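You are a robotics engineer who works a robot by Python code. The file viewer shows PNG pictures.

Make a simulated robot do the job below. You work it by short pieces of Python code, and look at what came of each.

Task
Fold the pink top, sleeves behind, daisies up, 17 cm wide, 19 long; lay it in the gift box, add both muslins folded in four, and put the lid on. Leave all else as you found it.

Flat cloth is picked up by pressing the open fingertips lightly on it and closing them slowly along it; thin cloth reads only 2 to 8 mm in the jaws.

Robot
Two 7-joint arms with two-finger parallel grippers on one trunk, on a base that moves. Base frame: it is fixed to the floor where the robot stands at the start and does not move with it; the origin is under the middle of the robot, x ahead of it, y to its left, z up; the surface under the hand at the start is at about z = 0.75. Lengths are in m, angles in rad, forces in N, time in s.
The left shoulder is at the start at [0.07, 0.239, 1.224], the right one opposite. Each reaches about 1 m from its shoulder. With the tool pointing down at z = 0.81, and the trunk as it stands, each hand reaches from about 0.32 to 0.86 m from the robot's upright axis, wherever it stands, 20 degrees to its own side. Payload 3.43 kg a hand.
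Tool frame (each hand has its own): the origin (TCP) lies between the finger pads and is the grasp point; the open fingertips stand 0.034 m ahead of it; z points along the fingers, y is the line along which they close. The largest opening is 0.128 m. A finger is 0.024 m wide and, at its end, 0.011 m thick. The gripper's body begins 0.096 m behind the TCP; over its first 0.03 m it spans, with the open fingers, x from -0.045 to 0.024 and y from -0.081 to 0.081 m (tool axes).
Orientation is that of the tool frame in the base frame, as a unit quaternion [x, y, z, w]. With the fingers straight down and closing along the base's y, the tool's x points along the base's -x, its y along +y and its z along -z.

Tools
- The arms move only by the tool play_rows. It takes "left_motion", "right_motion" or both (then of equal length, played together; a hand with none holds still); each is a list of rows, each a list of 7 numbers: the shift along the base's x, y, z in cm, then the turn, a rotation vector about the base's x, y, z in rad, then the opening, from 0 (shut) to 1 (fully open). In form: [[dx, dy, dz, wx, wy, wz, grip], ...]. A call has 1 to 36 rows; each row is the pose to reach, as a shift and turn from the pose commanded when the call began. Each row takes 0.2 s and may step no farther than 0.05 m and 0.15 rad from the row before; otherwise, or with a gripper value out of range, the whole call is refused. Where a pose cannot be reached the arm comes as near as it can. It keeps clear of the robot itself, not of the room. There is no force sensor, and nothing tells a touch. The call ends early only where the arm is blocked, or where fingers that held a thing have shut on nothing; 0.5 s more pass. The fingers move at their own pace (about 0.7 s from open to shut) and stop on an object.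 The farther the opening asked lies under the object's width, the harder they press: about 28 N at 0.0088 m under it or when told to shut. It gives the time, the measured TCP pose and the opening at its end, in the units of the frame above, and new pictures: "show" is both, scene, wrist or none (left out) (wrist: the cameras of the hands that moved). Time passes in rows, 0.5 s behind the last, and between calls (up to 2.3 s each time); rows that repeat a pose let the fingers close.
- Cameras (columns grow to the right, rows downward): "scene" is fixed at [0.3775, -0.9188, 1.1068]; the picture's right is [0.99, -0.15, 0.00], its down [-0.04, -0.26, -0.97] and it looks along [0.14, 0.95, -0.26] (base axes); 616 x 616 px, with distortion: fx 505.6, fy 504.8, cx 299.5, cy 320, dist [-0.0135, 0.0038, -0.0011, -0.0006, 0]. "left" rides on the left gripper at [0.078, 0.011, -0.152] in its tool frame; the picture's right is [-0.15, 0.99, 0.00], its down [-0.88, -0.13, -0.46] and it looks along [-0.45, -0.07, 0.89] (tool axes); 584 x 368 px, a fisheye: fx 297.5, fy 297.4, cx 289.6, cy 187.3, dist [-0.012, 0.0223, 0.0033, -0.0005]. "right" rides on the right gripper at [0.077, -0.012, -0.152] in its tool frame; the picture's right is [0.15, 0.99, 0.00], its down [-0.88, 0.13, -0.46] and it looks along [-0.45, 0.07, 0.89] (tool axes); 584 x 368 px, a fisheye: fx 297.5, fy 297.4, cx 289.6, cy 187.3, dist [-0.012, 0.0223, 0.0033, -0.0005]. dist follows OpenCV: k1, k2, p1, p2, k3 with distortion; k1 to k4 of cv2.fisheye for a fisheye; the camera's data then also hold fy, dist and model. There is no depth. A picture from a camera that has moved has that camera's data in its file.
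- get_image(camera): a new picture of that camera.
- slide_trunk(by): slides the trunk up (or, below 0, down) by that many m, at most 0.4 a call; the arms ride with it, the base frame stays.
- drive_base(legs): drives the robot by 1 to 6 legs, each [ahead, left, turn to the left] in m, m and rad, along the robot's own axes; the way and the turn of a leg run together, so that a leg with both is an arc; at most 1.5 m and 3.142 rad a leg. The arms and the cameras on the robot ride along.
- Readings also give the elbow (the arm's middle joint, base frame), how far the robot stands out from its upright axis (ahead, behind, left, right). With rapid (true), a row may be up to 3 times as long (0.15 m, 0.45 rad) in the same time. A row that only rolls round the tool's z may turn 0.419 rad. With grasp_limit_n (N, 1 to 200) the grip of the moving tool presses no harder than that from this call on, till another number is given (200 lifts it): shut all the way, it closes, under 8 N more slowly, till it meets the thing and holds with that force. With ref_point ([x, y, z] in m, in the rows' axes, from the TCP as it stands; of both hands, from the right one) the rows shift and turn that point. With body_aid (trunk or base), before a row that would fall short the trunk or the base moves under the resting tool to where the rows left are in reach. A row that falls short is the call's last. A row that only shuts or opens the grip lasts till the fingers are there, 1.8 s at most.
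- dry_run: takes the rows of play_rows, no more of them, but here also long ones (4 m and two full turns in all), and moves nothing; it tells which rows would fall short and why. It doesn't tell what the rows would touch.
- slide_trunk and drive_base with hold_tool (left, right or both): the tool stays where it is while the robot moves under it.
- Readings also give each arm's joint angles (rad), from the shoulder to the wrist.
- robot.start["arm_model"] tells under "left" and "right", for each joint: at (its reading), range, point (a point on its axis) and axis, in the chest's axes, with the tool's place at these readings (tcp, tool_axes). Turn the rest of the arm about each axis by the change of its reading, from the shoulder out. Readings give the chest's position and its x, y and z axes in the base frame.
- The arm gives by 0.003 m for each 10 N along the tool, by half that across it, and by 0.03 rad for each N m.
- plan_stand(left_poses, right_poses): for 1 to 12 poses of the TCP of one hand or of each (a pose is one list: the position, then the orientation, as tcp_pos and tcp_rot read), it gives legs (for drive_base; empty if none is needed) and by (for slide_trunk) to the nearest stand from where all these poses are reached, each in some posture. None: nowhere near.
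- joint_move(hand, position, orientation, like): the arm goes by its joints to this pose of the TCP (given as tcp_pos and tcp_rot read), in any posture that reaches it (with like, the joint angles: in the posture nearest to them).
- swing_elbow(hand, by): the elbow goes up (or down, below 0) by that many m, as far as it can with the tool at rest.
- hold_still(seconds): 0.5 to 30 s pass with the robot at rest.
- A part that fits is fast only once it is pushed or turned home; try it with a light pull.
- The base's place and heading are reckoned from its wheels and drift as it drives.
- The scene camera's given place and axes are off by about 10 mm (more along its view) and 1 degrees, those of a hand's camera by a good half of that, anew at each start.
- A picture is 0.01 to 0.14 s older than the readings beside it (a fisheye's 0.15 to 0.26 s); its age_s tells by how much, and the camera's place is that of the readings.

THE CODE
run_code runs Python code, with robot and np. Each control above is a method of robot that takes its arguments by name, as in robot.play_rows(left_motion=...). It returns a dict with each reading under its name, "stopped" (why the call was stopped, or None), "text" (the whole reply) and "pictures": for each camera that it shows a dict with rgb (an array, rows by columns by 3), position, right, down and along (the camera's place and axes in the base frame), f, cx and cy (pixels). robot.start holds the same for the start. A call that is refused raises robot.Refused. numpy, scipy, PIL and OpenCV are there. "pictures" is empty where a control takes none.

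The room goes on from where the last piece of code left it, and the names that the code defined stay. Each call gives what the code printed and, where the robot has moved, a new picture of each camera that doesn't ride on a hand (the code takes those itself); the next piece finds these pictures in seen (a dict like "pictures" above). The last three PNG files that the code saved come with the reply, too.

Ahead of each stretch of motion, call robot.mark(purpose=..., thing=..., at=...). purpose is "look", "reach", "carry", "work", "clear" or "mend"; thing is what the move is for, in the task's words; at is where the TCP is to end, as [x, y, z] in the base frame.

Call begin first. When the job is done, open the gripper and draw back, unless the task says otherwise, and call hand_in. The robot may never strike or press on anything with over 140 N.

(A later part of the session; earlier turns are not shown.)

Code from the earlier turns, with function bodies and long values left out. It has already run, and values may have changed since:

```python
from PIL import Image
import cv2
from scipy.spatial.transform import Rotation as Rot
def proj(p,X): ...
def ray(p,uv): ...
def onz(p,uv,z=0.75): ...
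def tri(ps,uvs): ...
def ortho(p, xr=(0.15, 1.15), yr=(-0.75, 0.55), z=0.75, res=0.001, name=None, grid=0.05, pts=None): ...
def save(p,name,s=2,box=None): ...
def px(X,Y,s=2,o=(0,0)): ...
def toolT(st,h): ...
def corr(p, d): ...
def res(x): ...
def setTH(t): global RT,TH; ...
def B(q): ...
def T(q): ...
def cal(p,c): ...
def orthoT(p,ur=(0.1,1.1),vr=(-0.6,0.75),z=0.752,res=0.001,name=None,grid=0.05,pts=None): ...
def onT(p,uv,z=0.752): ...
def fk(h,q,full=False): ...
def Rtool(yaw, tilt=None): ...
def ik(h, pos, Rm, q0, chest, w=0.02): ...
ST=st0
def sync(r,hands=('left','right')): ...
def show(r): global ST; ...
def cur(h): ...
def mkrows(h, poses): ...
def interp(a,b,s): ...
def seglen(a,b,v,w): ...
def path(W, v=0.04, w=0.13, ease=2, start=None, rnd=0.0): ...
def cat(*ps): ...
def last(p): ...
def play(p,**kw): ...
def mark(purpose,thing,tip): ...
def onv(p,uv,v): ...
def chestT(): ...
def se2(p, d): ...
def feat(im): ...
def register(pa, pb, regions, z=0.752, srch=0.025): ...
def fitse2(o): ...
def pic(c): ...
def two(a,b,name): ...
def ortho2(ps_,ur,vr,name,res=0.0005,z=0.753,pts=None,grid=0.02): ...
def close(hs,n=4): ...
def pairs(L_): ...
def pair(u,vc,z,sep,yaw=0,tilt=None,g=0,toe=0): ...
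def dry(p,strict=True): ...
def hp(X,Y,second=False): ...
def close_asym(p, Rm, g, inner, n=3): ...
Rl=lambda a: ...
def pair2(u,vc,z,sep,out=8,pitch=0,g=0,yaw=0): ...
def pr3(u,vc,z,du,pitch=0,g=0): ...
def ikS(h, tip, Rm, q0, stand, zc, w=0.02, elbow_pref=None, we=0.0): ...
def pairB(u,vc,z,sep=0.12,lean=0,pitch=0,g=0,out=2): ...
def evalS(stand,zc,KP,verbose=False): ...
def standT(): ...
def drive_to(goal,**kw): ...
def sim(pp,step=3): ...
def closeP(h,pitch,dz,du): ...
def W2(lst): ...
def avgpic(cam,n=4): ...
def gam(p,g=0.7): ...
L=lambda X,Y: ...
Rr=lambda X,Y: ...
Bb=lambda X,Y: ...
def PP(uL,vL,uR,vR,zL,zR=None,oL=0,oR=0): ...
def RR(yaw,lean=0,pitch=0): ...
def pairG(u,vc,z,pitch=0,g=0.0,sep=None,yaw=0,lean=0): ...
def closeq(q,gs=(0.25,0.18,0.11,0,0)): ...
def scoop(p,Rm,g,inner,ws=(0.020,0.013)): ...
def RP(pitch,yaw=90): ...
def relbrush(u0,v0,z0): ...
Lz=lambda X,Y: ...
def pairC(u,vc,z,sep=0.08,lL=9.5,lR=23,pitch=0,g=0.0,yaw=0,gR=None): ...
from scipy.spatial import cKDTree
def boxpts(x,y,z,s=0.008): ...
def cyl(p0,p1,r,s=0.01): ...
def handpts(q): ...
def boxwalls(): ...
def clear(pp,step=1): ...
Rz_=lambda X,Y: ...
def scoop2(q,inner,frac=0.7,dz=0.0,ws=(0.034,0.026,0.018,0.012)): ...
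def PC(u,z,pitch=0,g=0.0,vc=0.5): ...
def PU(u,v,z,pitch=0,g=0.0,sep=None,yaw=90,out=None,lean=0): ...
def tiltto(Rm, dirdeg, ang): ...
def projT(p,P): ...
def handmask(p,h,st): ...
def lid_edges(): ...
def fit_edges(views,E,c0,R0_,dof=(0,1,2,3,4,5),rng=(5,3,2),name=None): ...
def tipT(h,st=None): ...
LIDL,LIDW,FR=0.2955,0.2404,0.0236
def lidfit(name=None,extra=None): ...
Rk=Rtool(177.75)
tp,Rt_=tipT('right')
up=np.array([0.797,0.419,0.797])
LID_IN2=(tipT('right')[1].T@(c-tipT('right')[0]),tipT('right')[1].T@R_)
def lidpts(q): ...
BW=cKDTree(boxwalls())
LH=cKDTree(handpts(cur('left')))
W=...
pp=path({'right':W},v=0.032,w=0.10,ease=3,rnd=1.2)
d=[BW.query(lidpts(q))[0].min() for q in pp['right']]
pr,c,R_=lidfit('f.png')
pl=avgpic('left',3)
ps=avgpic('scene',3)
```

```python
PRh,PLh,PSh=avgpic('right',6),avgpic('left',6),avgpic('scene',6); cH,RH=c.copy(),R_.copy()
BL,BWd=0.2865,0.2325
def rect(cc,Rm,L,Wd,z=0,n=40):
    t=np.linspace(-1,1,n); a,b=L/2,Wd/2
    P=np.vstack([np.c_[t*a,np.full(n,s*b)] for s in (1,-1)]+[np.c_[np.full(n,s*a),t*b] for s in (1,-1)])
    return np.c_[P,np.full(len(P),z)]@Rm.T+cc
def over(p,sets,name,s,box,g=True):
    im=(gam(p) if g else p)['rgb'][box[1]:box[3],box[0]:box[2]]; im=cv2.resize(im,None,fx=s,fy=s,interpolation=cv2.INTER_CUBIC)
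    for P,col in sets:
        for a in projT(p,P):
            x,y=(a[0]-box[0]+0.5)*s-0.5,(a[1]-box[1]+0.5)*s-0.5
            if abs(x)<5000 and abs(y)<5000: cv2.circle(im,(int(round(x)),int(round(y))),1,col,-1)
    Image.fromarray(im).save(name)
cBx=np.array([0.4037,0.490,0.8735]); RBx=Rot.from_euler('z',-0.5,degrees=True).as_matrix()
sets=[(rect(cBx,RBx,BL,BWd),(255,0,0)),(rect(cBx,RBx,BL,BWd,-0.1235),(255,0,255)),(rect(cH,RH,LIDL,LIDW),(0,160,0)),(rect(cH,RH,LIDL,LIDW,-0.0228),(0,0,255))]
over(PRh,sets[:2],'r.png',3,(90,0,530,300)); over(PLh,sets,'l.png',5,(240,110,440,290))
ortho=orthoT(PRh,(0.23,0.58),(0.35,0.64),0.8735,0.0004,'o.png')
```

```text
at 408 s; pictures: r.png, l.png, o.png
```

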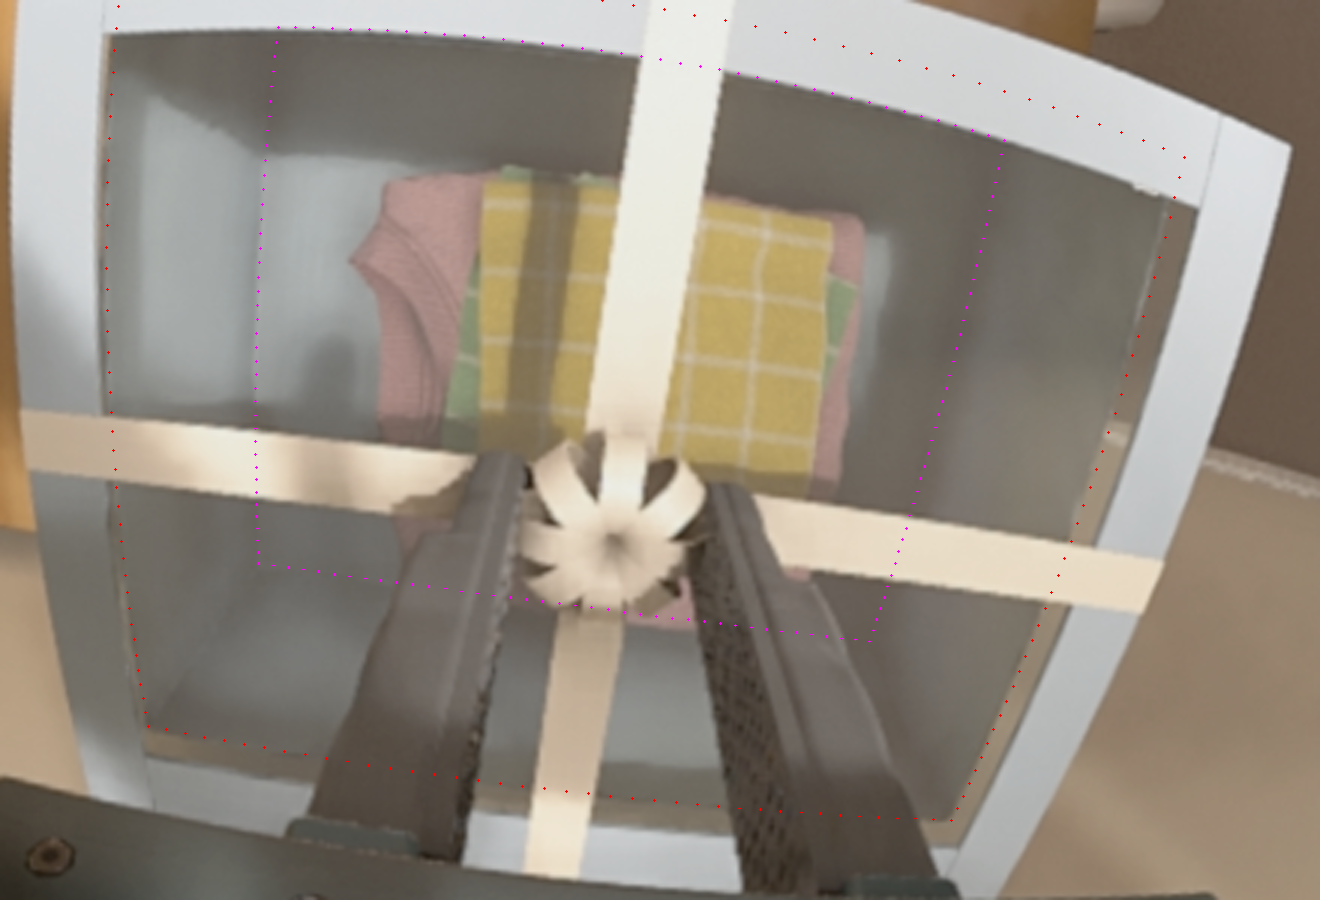

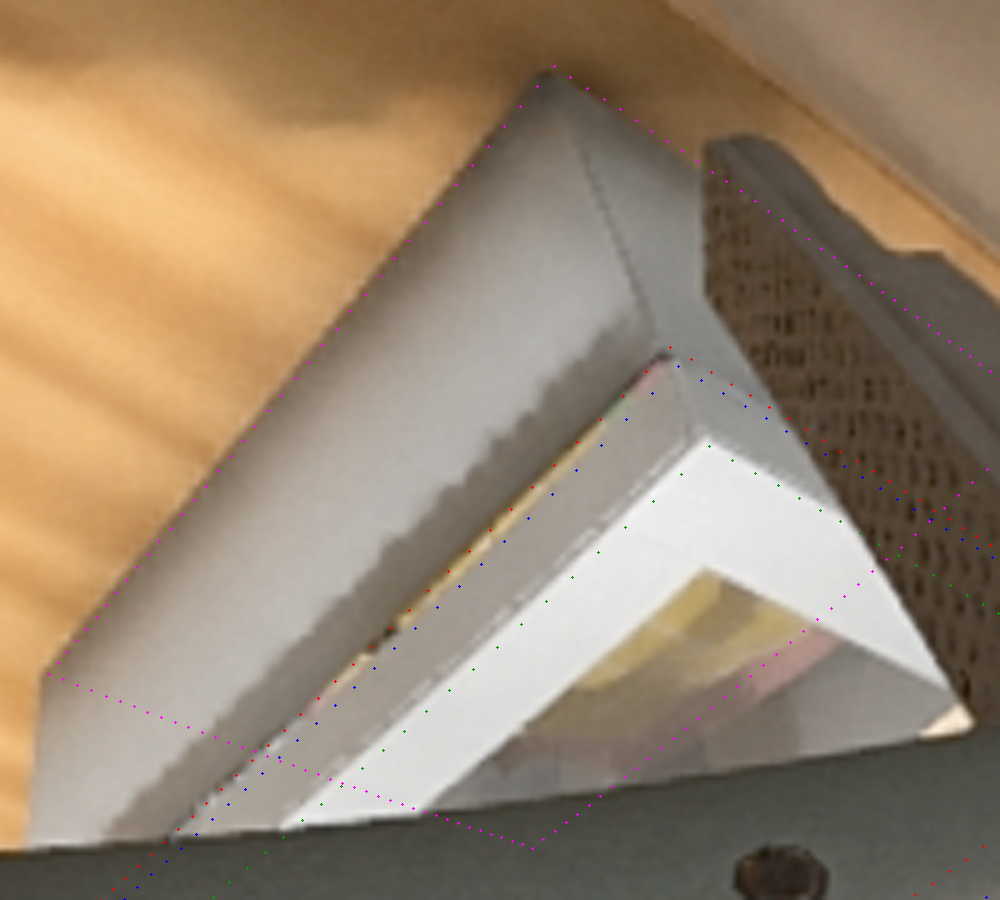

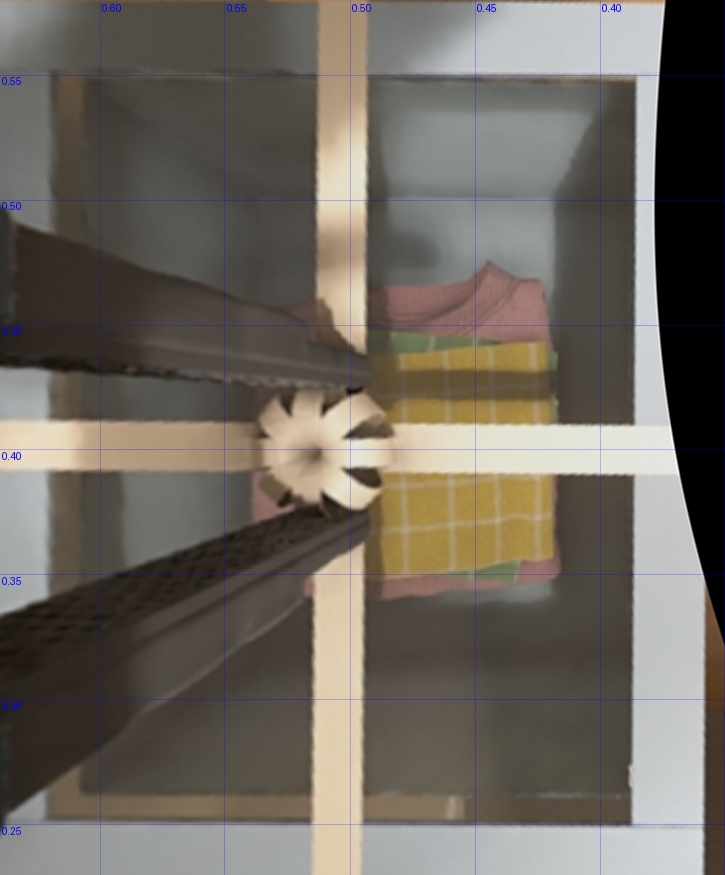

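```python
a,b=BL/2,BWd/2
Eb=np.array([((a,-0.85*b,0),(a,0.0*b,0)),((a,0.3*b,0),(a,0.95*b,0)),((-a,-0.85*b,0),(-a,0.0*b,0)),((-a,0.3*b,0),(-a,0.95*b,0)),((-0.95*a,b,0),(-0.65*a,b,0)),((0.62*a,b,0),(0.95*a,b,0)),((-0.25*a,b,0),(-0.12*a,b,0)),((0.08*a,b,0),(0.2*a,b,0))],float)
cb,Rb=fit_edges([(PRh,None)],Eb,np.array([0.405,0.4912,0.8735]),RBx,dof=(0,1,5),rng=(1.5,1.25,1),name='r.png')
# left camera: box bottom edges + lid top edges
Ebl=np.array([((-0.95*a,-b,-0.1235),(0.0,-b,-0.1235)),((0,-b,-0.1235),(0.95*a,-b,-0.1235)),((-a,-0.97*b,-0.1235),(-a,-0.55*b,-0.1235)),((-a,-b,-0.11),(-a,-b,-0.02)),((a,-b,-0.12),(a,-b,-0.06))],float)
cbl,Rbl=fit_edges([(PLh,None)],Ebl,cBx,RBx,dof=(0,1,5),rng=(2.5,2,1.5))
a2,b2=LIDL/2,LIDW/2
El=np.array([((-0.98*a2,-b2,0),(-0.5*a2,-b2,0)),((-0.5*a2,-b2,0),(0.2*a2,-b2,0)),((-a2,-0.98*b2,0),(-a2,-0.75*b2,0)),((-a2+FR,-b2+FR,0),(-0.3*a2,-b2+FR,0)),((-a2+FR,-b2+FR,0),(-a2+FR,-0.4*b2,0))],float)
cll,Rll=fit_edges([(PLh,None)],El,cH+[0,-0.002,0],RH,dof=(0,1,5),rng=(3,2,1.5),name='l.png')
# scene camera: vertical edges
Es=np.array([((-a,-b,-0.11),(-a,-b,-0.01)),((a,-b,-0.11),(a,-b,-0.01)),((a,b,-0.11),(a,b,-0.02))],float)
over(PSh,sets,'s.png',6,(200,245,370,350))
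```

```text
fit c [0.4048 0.4916 0.8735] euler xyz [ 0.    0.   -0.33] n 45 med px 0.21
fit c [0.4051 0.4874 0.8735] euler xyz [ 0.    0.   -0.43] n 43 med px 0.15
fit c [0.4032 0.4837 0.9122] euler xyz [-0.02 -0.01 -0.81] n 42 med px 0.11
at 408 s; pictures: r.png, l.png, s.png
```

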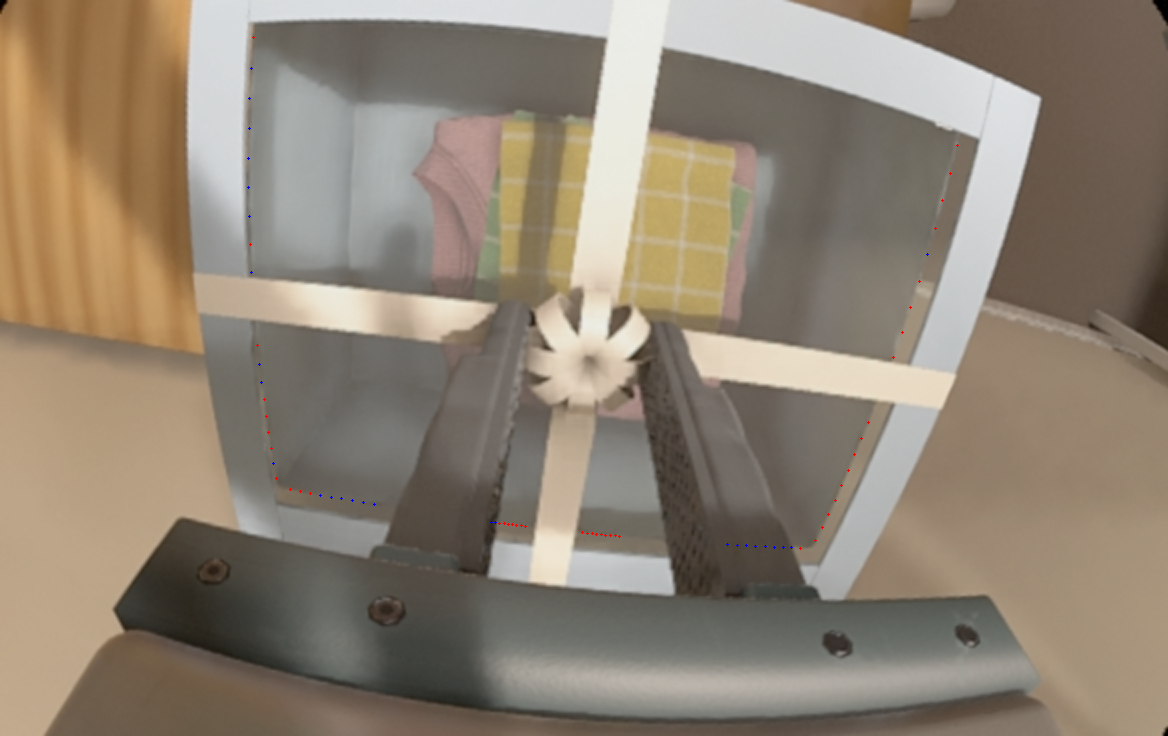

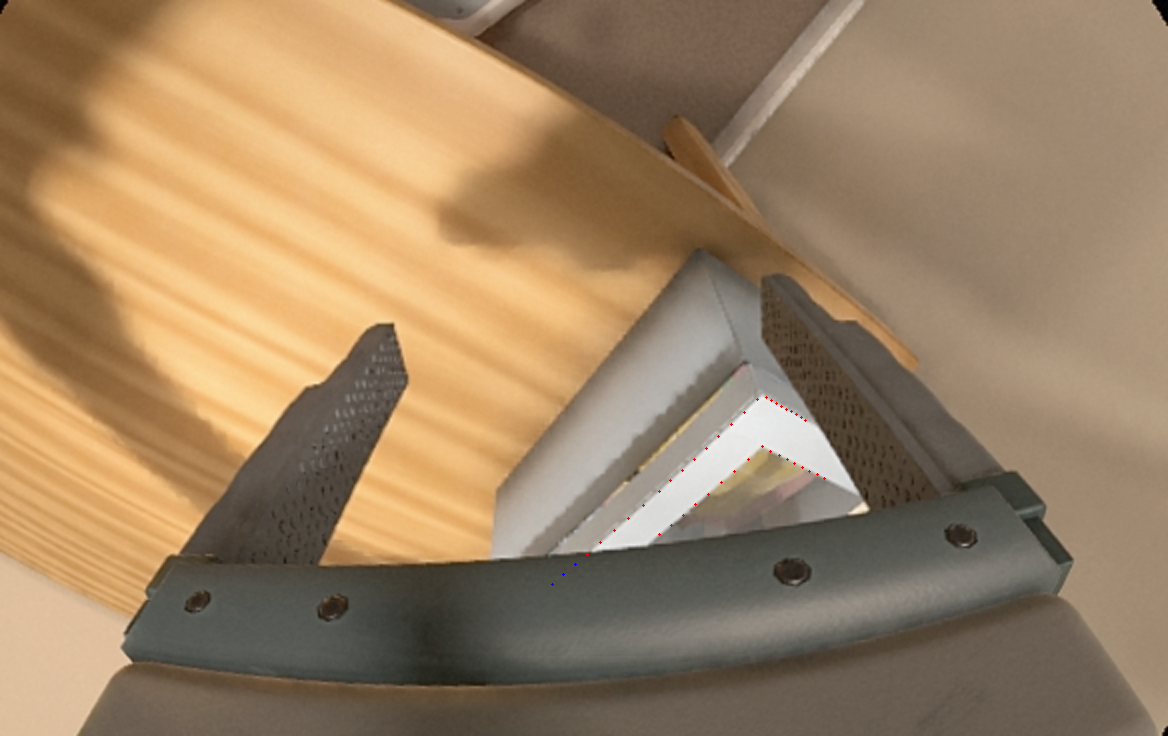

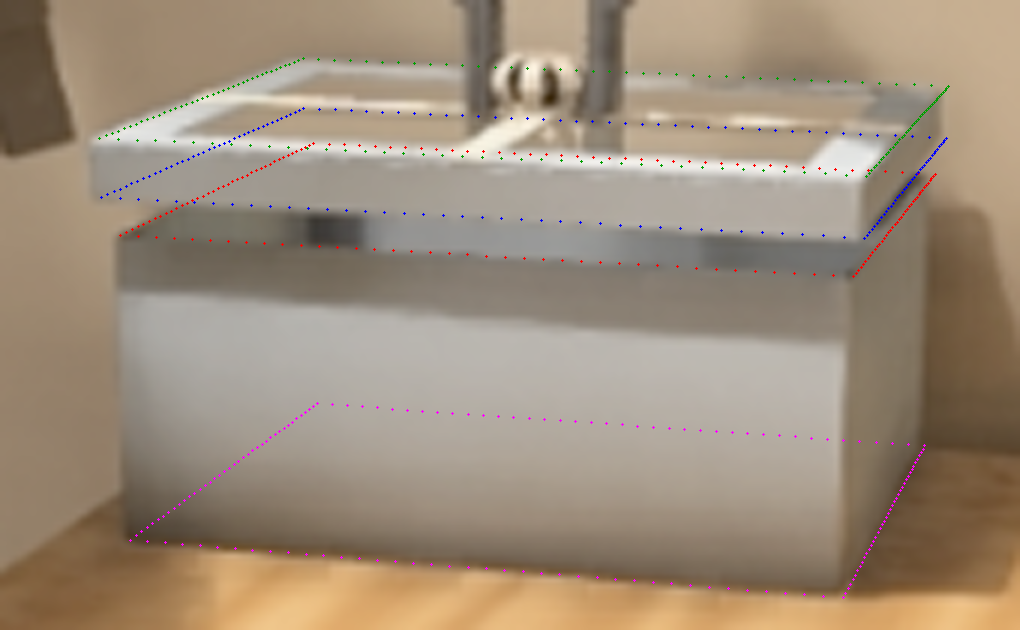

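```python
Rf=Rtool(89.45); cf=np.array([0.404+0.0015,0.4885+0.0041])
mark('carry','lid',[*cf,0.877])
rows=[(np.r_[cf,z],Rf,0.) for z in (0.907,0.902,0.898,0.894,0.8905)]
r=play({'right':rows})
pr,c,R_=lidfit('f.png'); pl=avgpic('left',3); ps=avgpic('scene',3)
save(gam(pl),'l.png',5,(240,110,440,290)); save(gam(ps),'s.png',6,(200,245,370,350))
```

```text
t 409.9 stopped None
  left tip [0.2535 0.2704 0.9352] err mm [-1.5  0.5  0.2] rot [-0.   0.  -0.2] w 0.126 q [ 1.5   0.16 -1.93  2.37  1.04 -1.42  1.8 ] elb [0.02 0.5  1.28]
  right tip [0.4056 0.4935 0.8906] err mm [0.2 0.9 0.1] rot [-0.1  0.1  0. ] w 0.0389 q [ 1.2   0.38 -1.42  1.52  1.23 -1.57  0.74] elb [0.6  0.22 1.18]
   right joints allow a turn about the tool's z of [2.443, -3.665]
fit c [0.4051 0.4918 0.8903] euler xyz [-0.03 -0.17 -0.34] n 91 med px 0.14
 in hand [0.0017 0.0005 0.0003] [-0.12 -0.02  0.05]
at 410 s; pictures: scene, f.png, l.png, s.png
```

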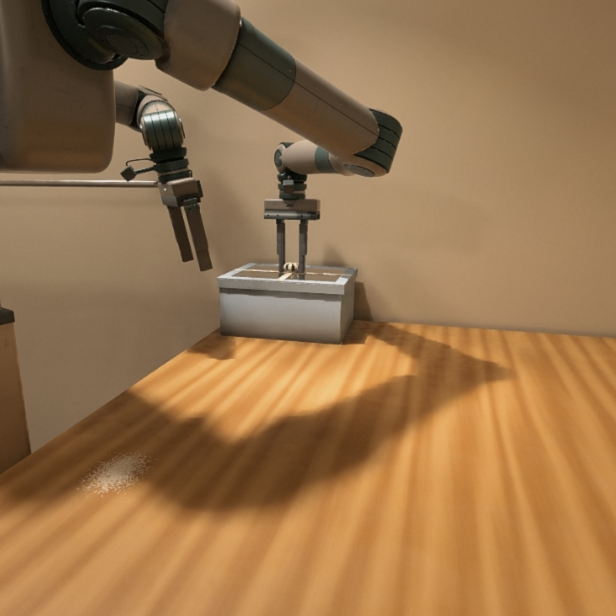

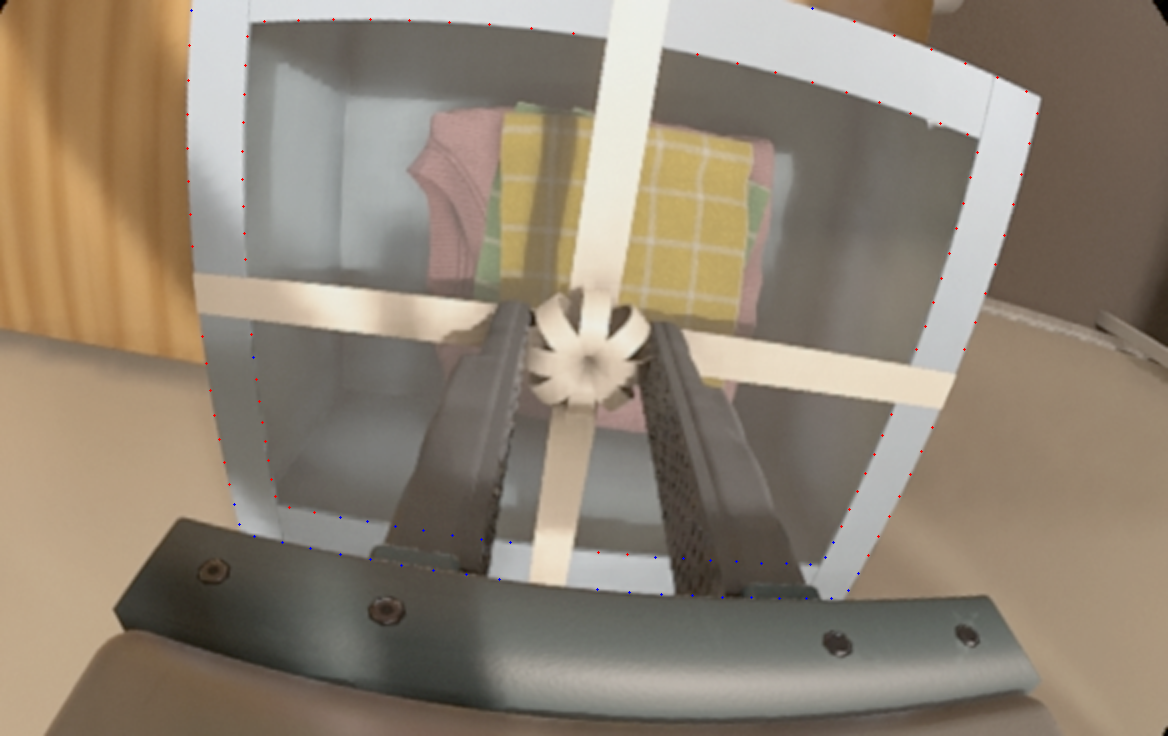

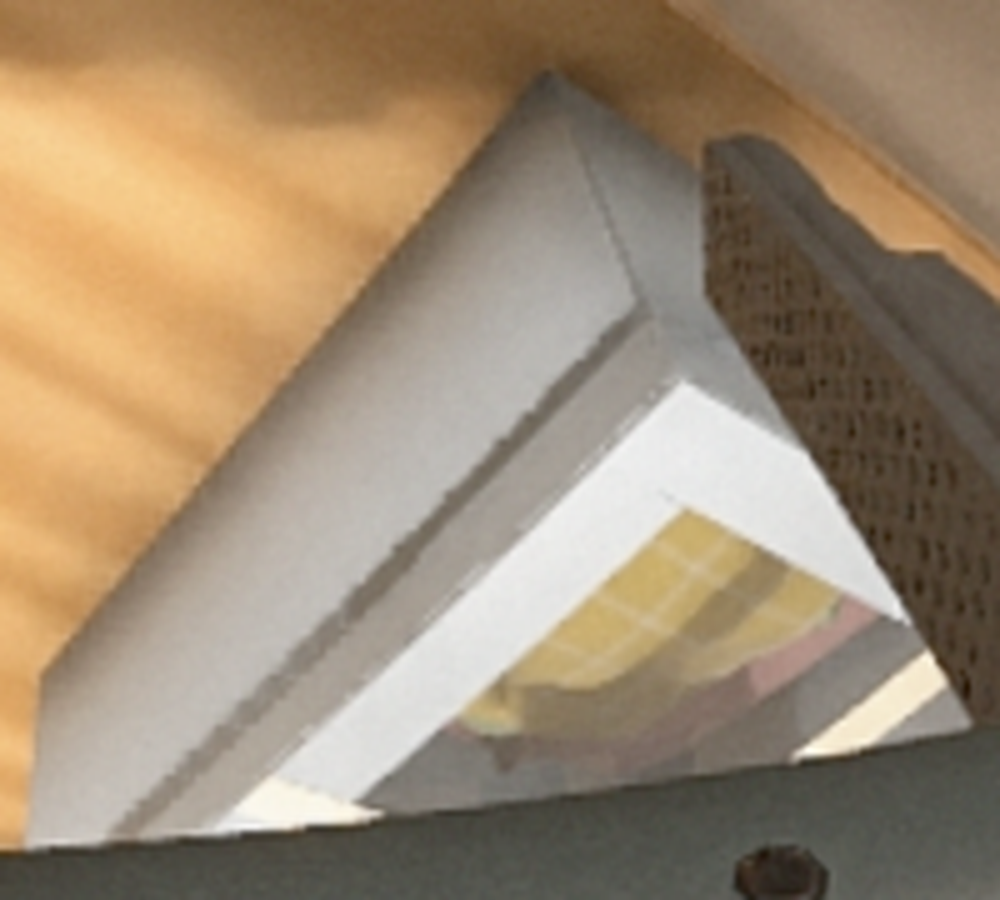

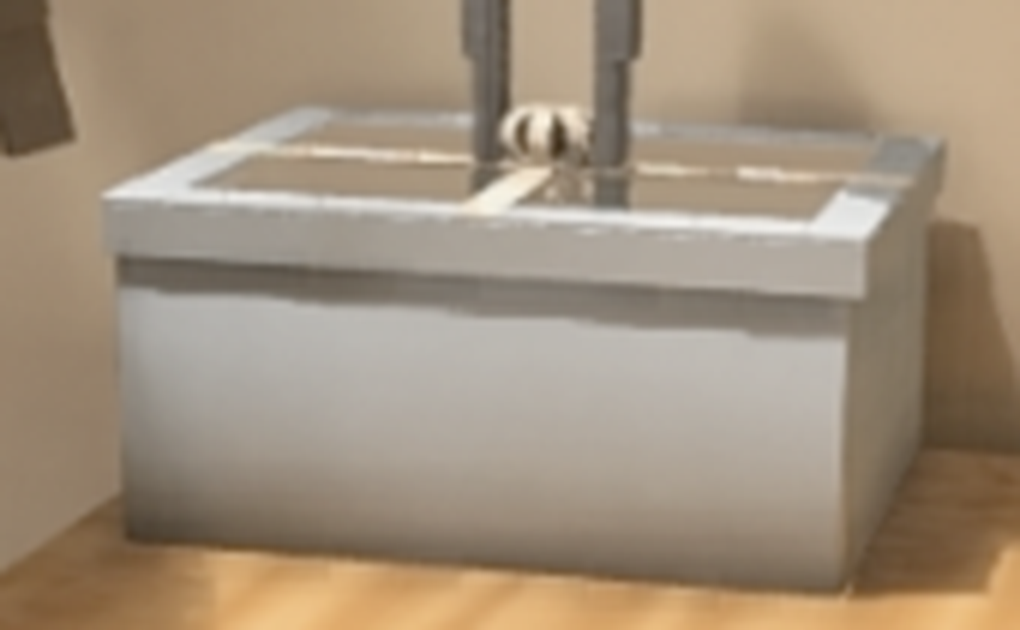

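```python
mark('work','lid',[*cf,0.8755])
rows=[(np.r_[cf,z],Rf,0.) for z in (0.886,0.881,0.877,0.8745,0.8725)]
r=play({'right':rows})
pr,c,R_=lidfit('f.png'); pl=avgpic('left',3); ps=avgpic('scene',3)
save(gam(pl),'l.png',5,(240,110,440,290)); save(gam(ps),'s.png',6,(200,245,370,350))
```

```text
t 411.3 stopped None
  left tip [0.2534 0.2702 0.9352] err mm [-1.6  0.2  0.2] rot [-0.   0.  -0.2] w 0.126 q [ 1.5   0.16 -1.93  2.37  1.04 -1.42  1.8 ] elb [0.02 0.5  1.28]
  right tip [0.4054 0.4927 0.8766] err mm [-0.2  0.2  4.1] rot [-0.1 -0.1  0. ] w 0.0391 q [ 1.18  0.37 -1.42  1.51  1.21 -1.55  0.73] elb [0.6  0.22 1.17]
   right joints allow a turn about the tool's z of [2.618, -3.665]
fit c [0.4053 0.4912 0.8768] euler xyz [ 0.17  0.07 -0.39] n 91 med px 0.12
 in hand [ 0.0015  0.0001 -0.0002] [-0.52 -0.18  0.09]
at 411 s; pictures: scene, f.png, l.png, s.png
```

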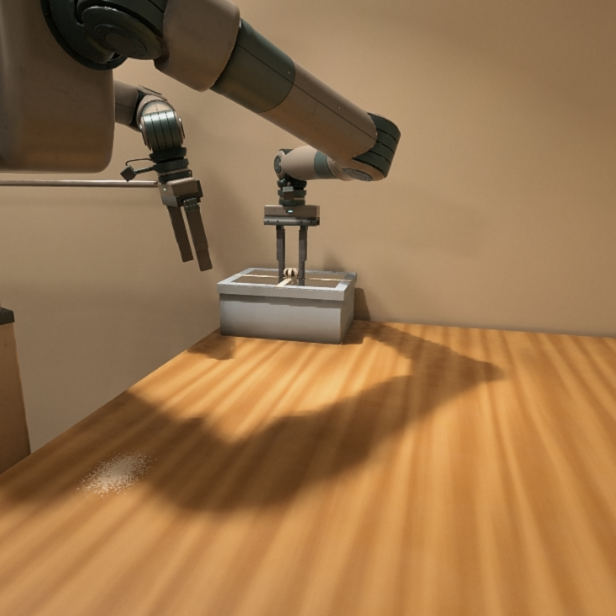

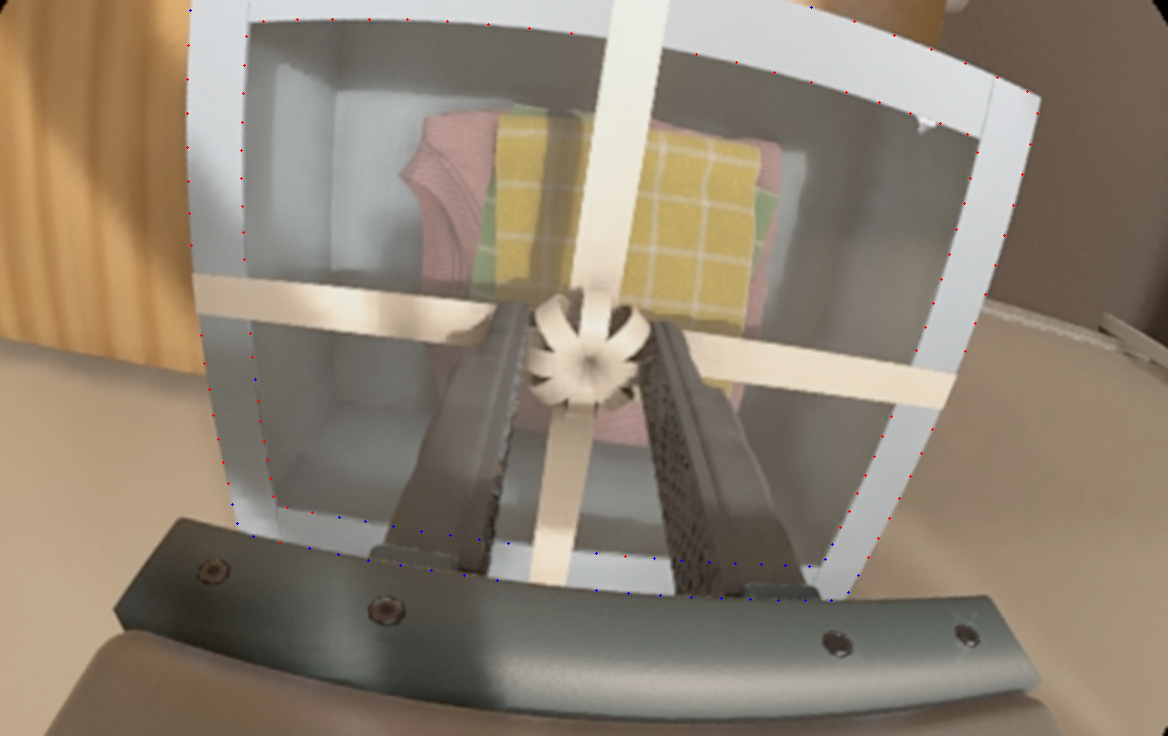

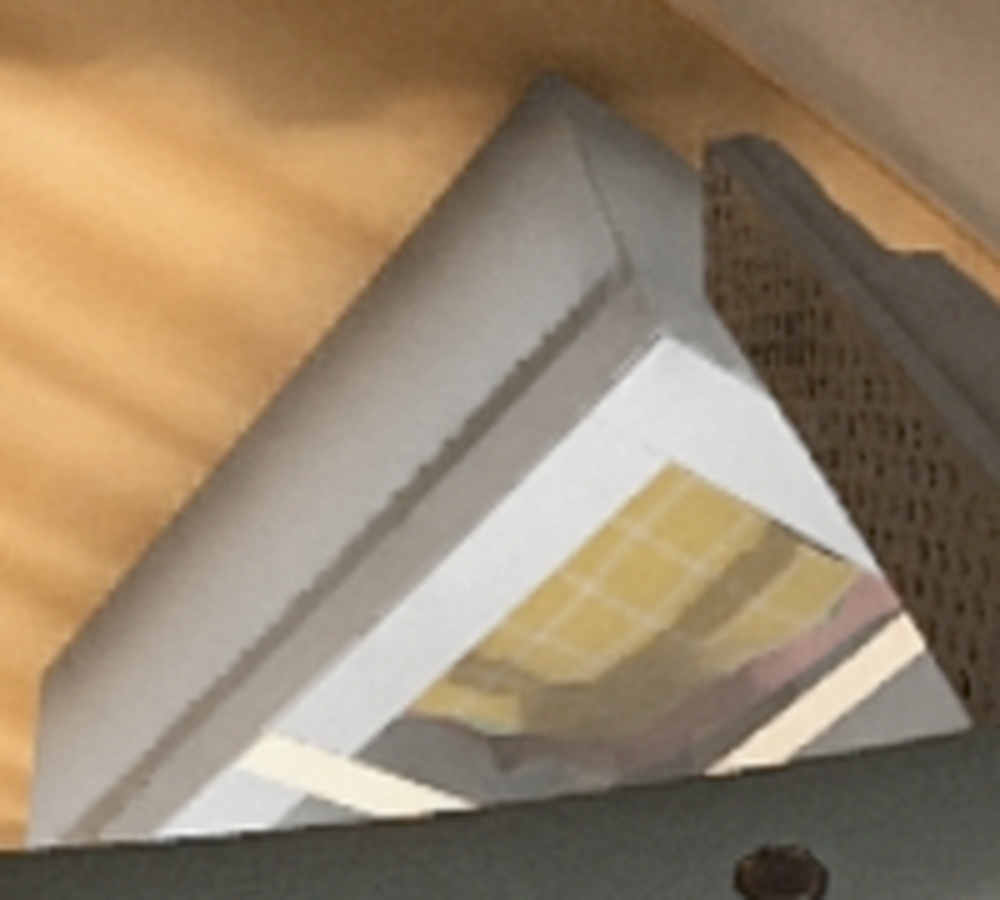

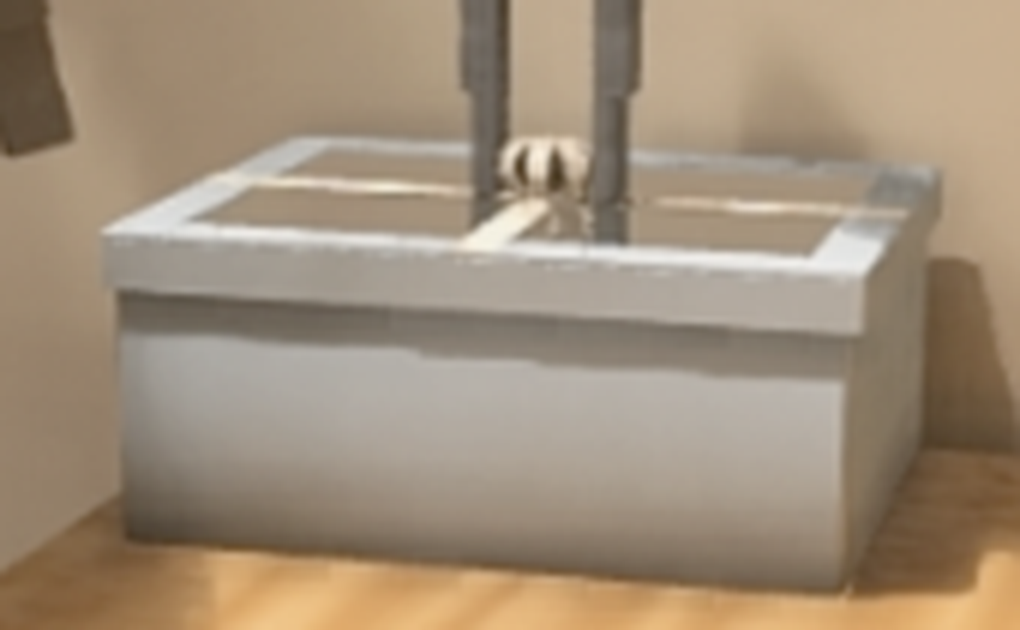

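```python
mark('work','lid',[*cf,0.8765])
rows=[(np.r_[cf,z],Rf,0.) for z in (0.869,0.8655,0.8625)]
r=play({'right':rows})
pr,c,R_=lidfit(); ps=avgpic('scene',3)
save(gam(ps),'s.png',6,(200,245,370,350))
```

```text
t 412.2 stopped None
  left tip [0.253  0.2688 0.9358] err mm [-2.1 -1.2  0.7] rot [ 0.1 -0.1 -0.2] w 0.126 q [ 1.5   0.17 -1.93  2.37  1.04 -1.41  1.8 ] elb [0.02 0.5  1.28]
  right tip [0.4053 0.4928 0.8757] err mm [-0.2  0.3 13.2] rot [-0.1  0.1  0. ] w 0.0389 q [ 1.18  0.37 -1.42  1.49  1.21 -1.55  0.72] elb [0.6  0.22 1.17]
   right joints allow a turn about the tool's z of [2.618, -3.665]
fit c [0.4052 0.4914 0.8762] euler xyz [ 0.11 -0.03 -0.35] n 90 med px 0.13
 in hand [ 0.0014  0.     -0.0005] [-0.27 -0.16  0.05]
at 412 s; pictures: scene, s.png
```

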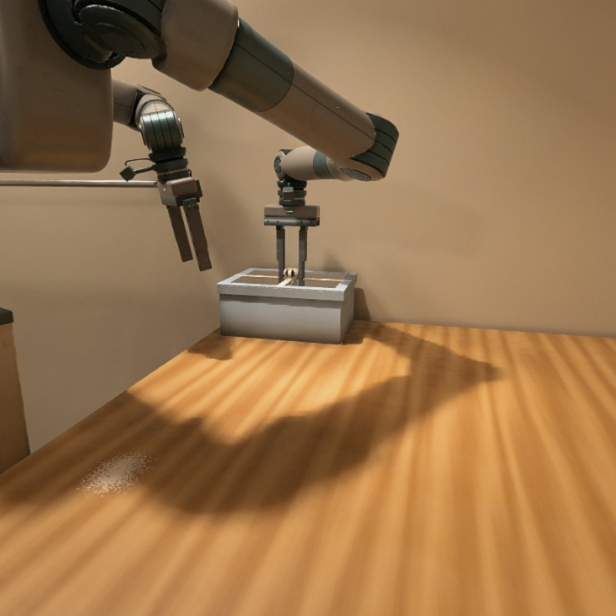

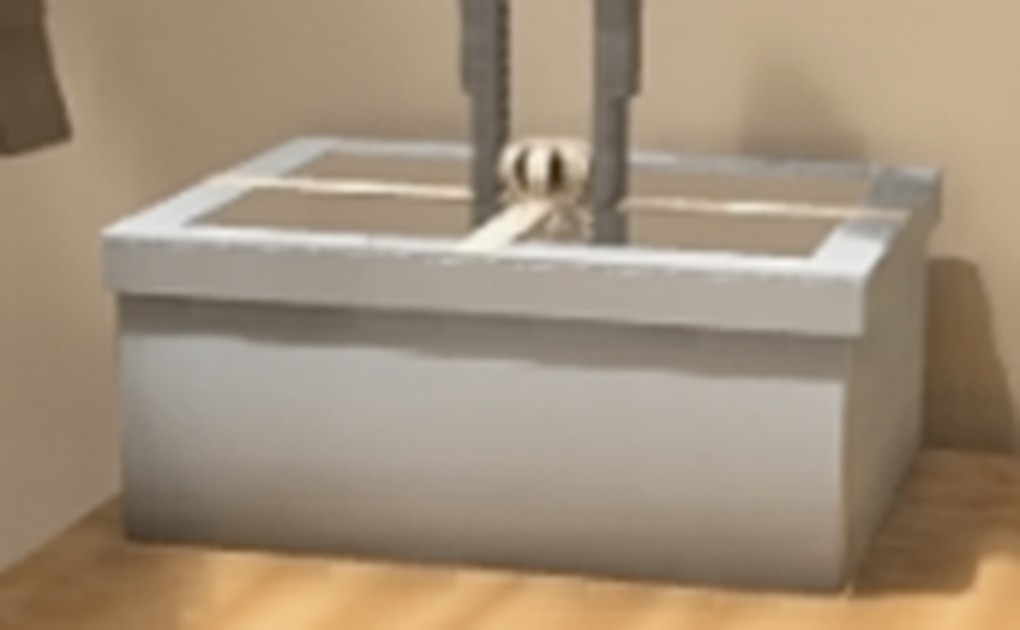

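```python
mark('clear','lid',[0.47,0.33,1.0])
rows=[(np.r_[cf,0.871],Rf,0.),(np.r_[cf,0.8775],Rf,0.36),(np.r_[cf,0.878],Rf,0.55)]
r=play({'right':rows})
pr=avgpic('right',3); c,R_=fit_edges([(pr,handmask(pr,'right',ST))],lid_edges(),c,R_,rng=(5,3,2),name='f.png')
lt=cur('left')
pp=path({'right':[(np.r_[cf,0.93],Rf,0.85),(np.array([0.50,0.35,1.0]),Rtool(95),1.0)],'left':[(lt[0]+[0.003,-0.012,0.01],lt[1],1.0),(lt[0]+[0.012,-0.05,0.035],lt[1],1.0)]},v=0.04,ease=2,rnd=0.8)
print(len(pp['right'])); clear(pp); dry(pp)
```

```text
t 413.4 stopped None
  left tip [0.2533 0.2704 0.9358] err mm [-1.7  0.4  0.7] rot [ 0.1 -0.1 -0.2] w 0.126 q [ 1.5   0.16 -1.93  2.37  1.04 -1.42  1.8 ] elb [0.02 0.5  1.28]
  right tip [0.4054 0.4925 0.8781] err mm [-0.1 -0.   0.1] rot [-0.1  0.1  0. ] w 0.0708 q [ 1.18  0.37 -1.42  1.51  1.21 -1.56  0.74] elb [0.6  0.22 1.17]
   right joints allow a turn about the tool's z of [2.618, -3.665]
fit c [0.4004 0.4918 0.8771] euler xyz [ 0.05 -0.13 -0.19] n 88 med px 0.13
8
hand-hand min 0.154 at 0 | max v L 0.567 R 0.545 | box L 0.090 R 0.087
dry 8 every row is in reach
at 414 s; pictures: scene, f.png
```

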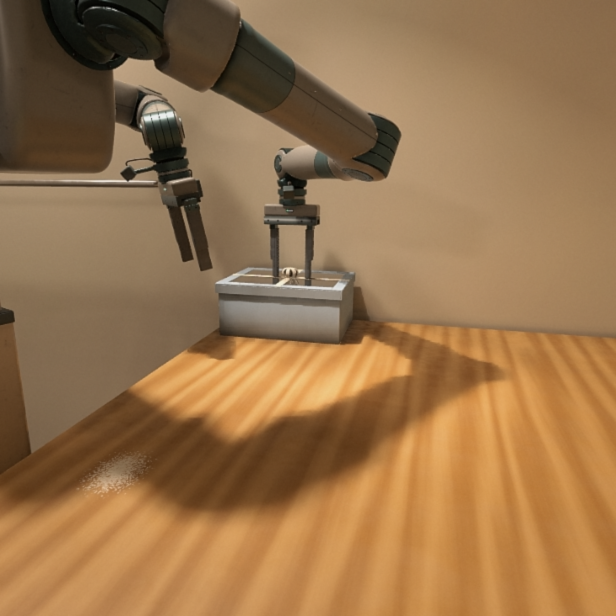

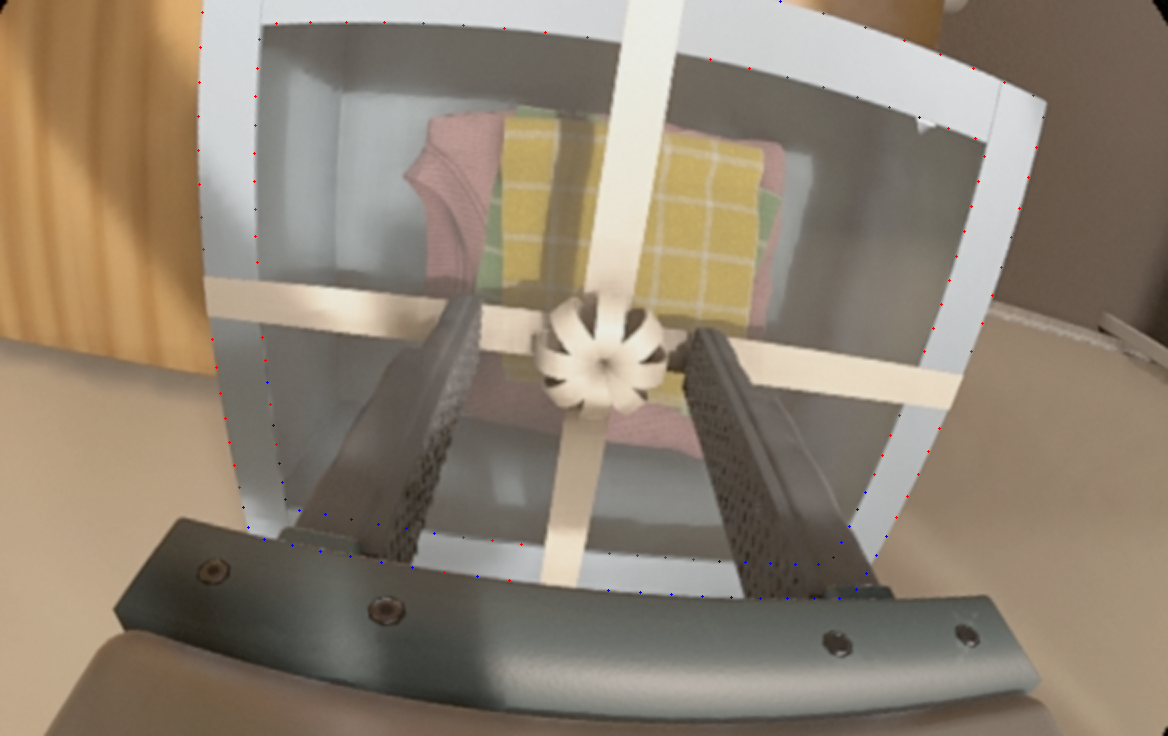

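```python
sim(pp,1)
mark('clear','lid',[0.50,0.35,1.0])
r=play(pp)
pr=avgpic('right',4); pl=avgpic('left',4); ps=avgpic('scene',4)
save(gam(pr),'r.png',2); save(gam(pl),'l.png',2); save(gam(ps),'s.png',6,(200,245,370,350))
```

```text
right q end [ 1.27  0.79 -1.32  2.02  1.4  -1.7   0.71] q4 1.51 2.02 elbow min [0.6  0.09 1.17] max [0.72 0.22 1.23] err 0.0
left q end [ 1.53  0.02 -1.84  2.39  1.14 -1.49  1.93] q4 2.35 2.39 elbow min [0.03 0.48 1.28] max [0.08 0.5  1.29] err 0.0001
t 415.8 stopped None
  left tip [0.2654 0.221  0.9702] err mm [-1.6  1.   0.2] rot [-0.   0.  -0.2] w 0.126 q [ 1.53  0.03 -1.84  2.42  1.14 -1.5   1.95] elb [0.08 0.48 1.29]
  right tip [0.5004 0.3502 1.0001] err mm [0.3 0.2 0.1] rot [-0.1 -0.1  0.1] w 0.127 q [ 1.28  0.78 -1.31  2.03  1.4  -1.71  0.73] elb [0.72 0.1  1.23]
   left joints allow a turn about the tool's z of [3.84, -1.222]
   right joints allow a turn about the tool's z of [2.269, -3.665]
at 416 s; pictures: scene, r.png, l.png, s.png
```

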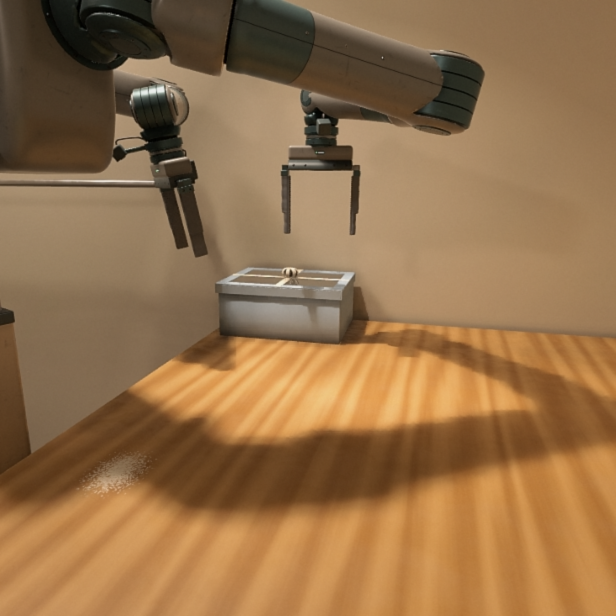

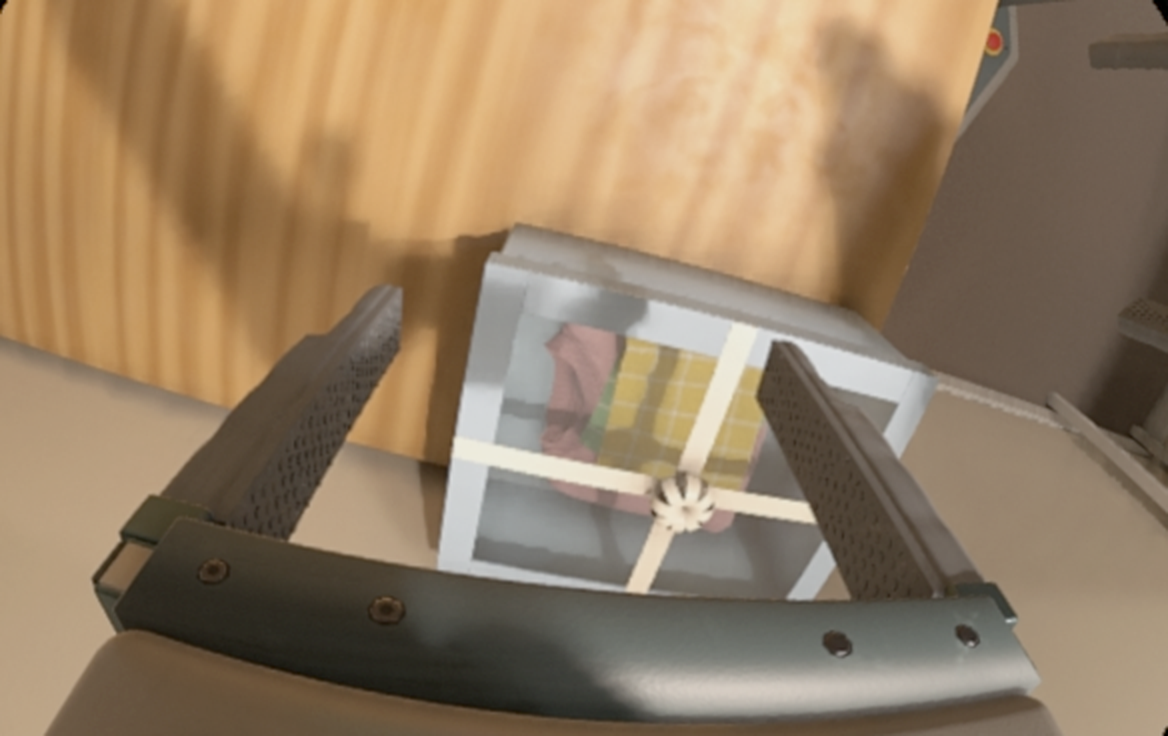

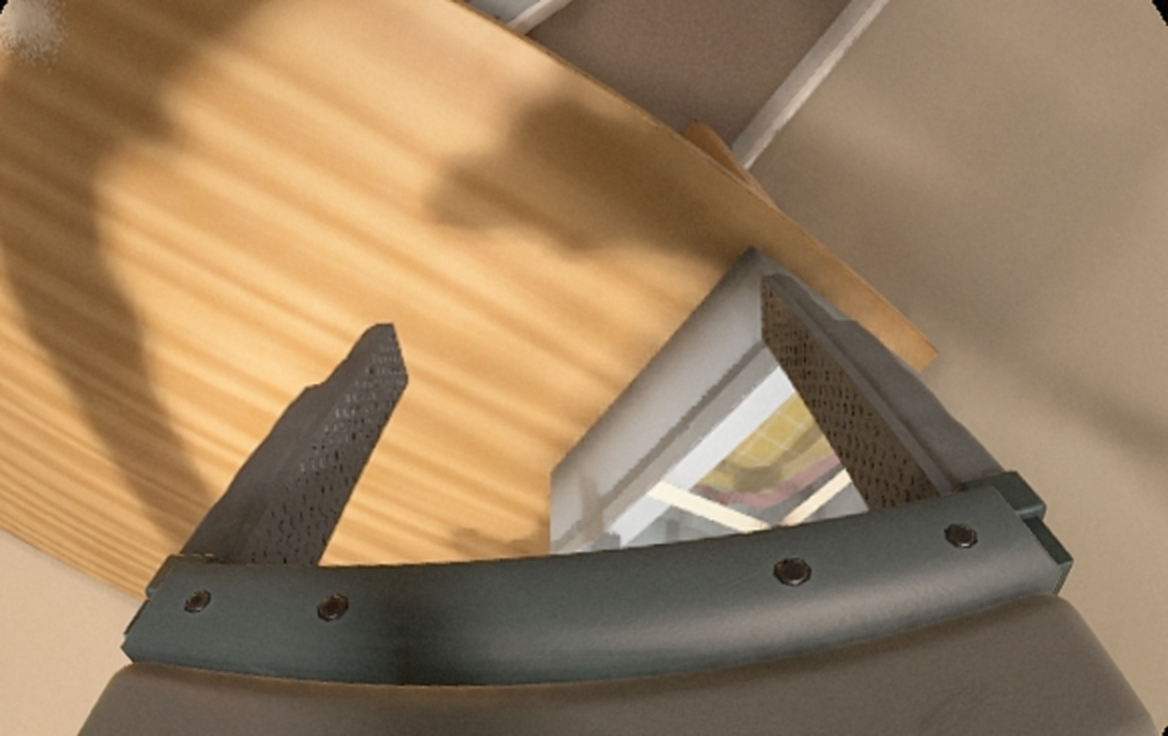

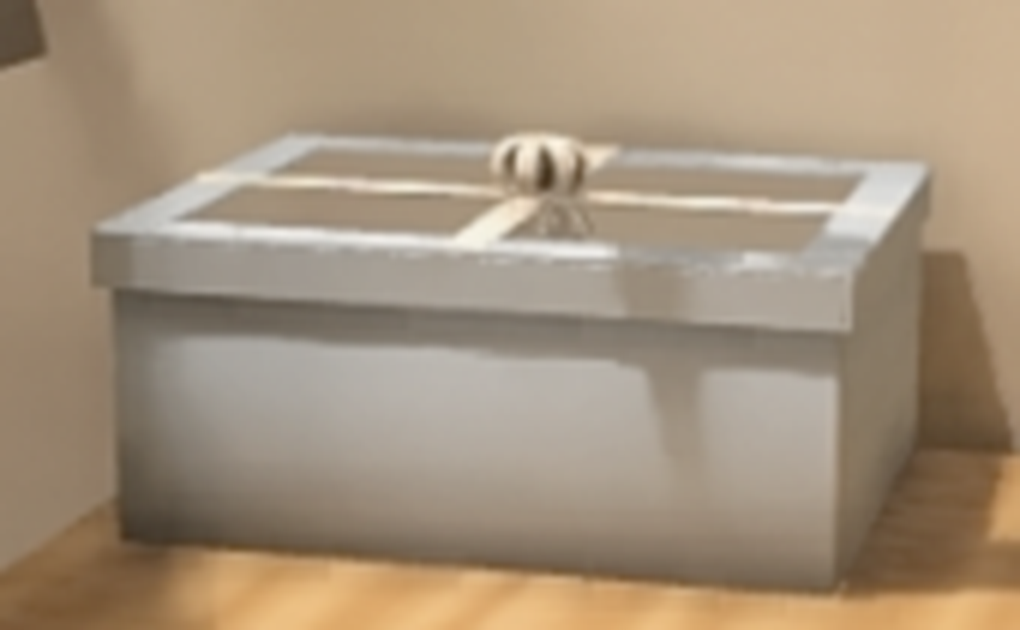

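```python
cE,RE=fit_edges([(pr,handmask(pr,'right',ST))],lid_edges(),c,R_,rng=(5,3,2),name='f.png')
orthoT(pr,(0.25,0.56),(0.36,0.62),0.785,0.0004,'o.png');
```

```text
fit c [0.4025 0.49   0.8793] euler xyz [ 0.1  -0.05 -0.33] n 63 med px 0.12
Traceback (most recent call last):
  File "code164", line 2, in <module>
    orthoT(pr,(0.25,0.56),(0.36,0.62),0.785,0.0004,'o.png');
    ~~~~~~^^^^^^^^^^^^^^^^^^^^^^^^^^^^^^^^^^^^^^^^^^^^^^^^^
  File "code6", line 13, in orthoT
    return ortho(q,ur,vr,z,res,name,grid,pts)
TypeError: 'numpy.ndarray' object is not callable
at 416 s; pictures: f.png
```

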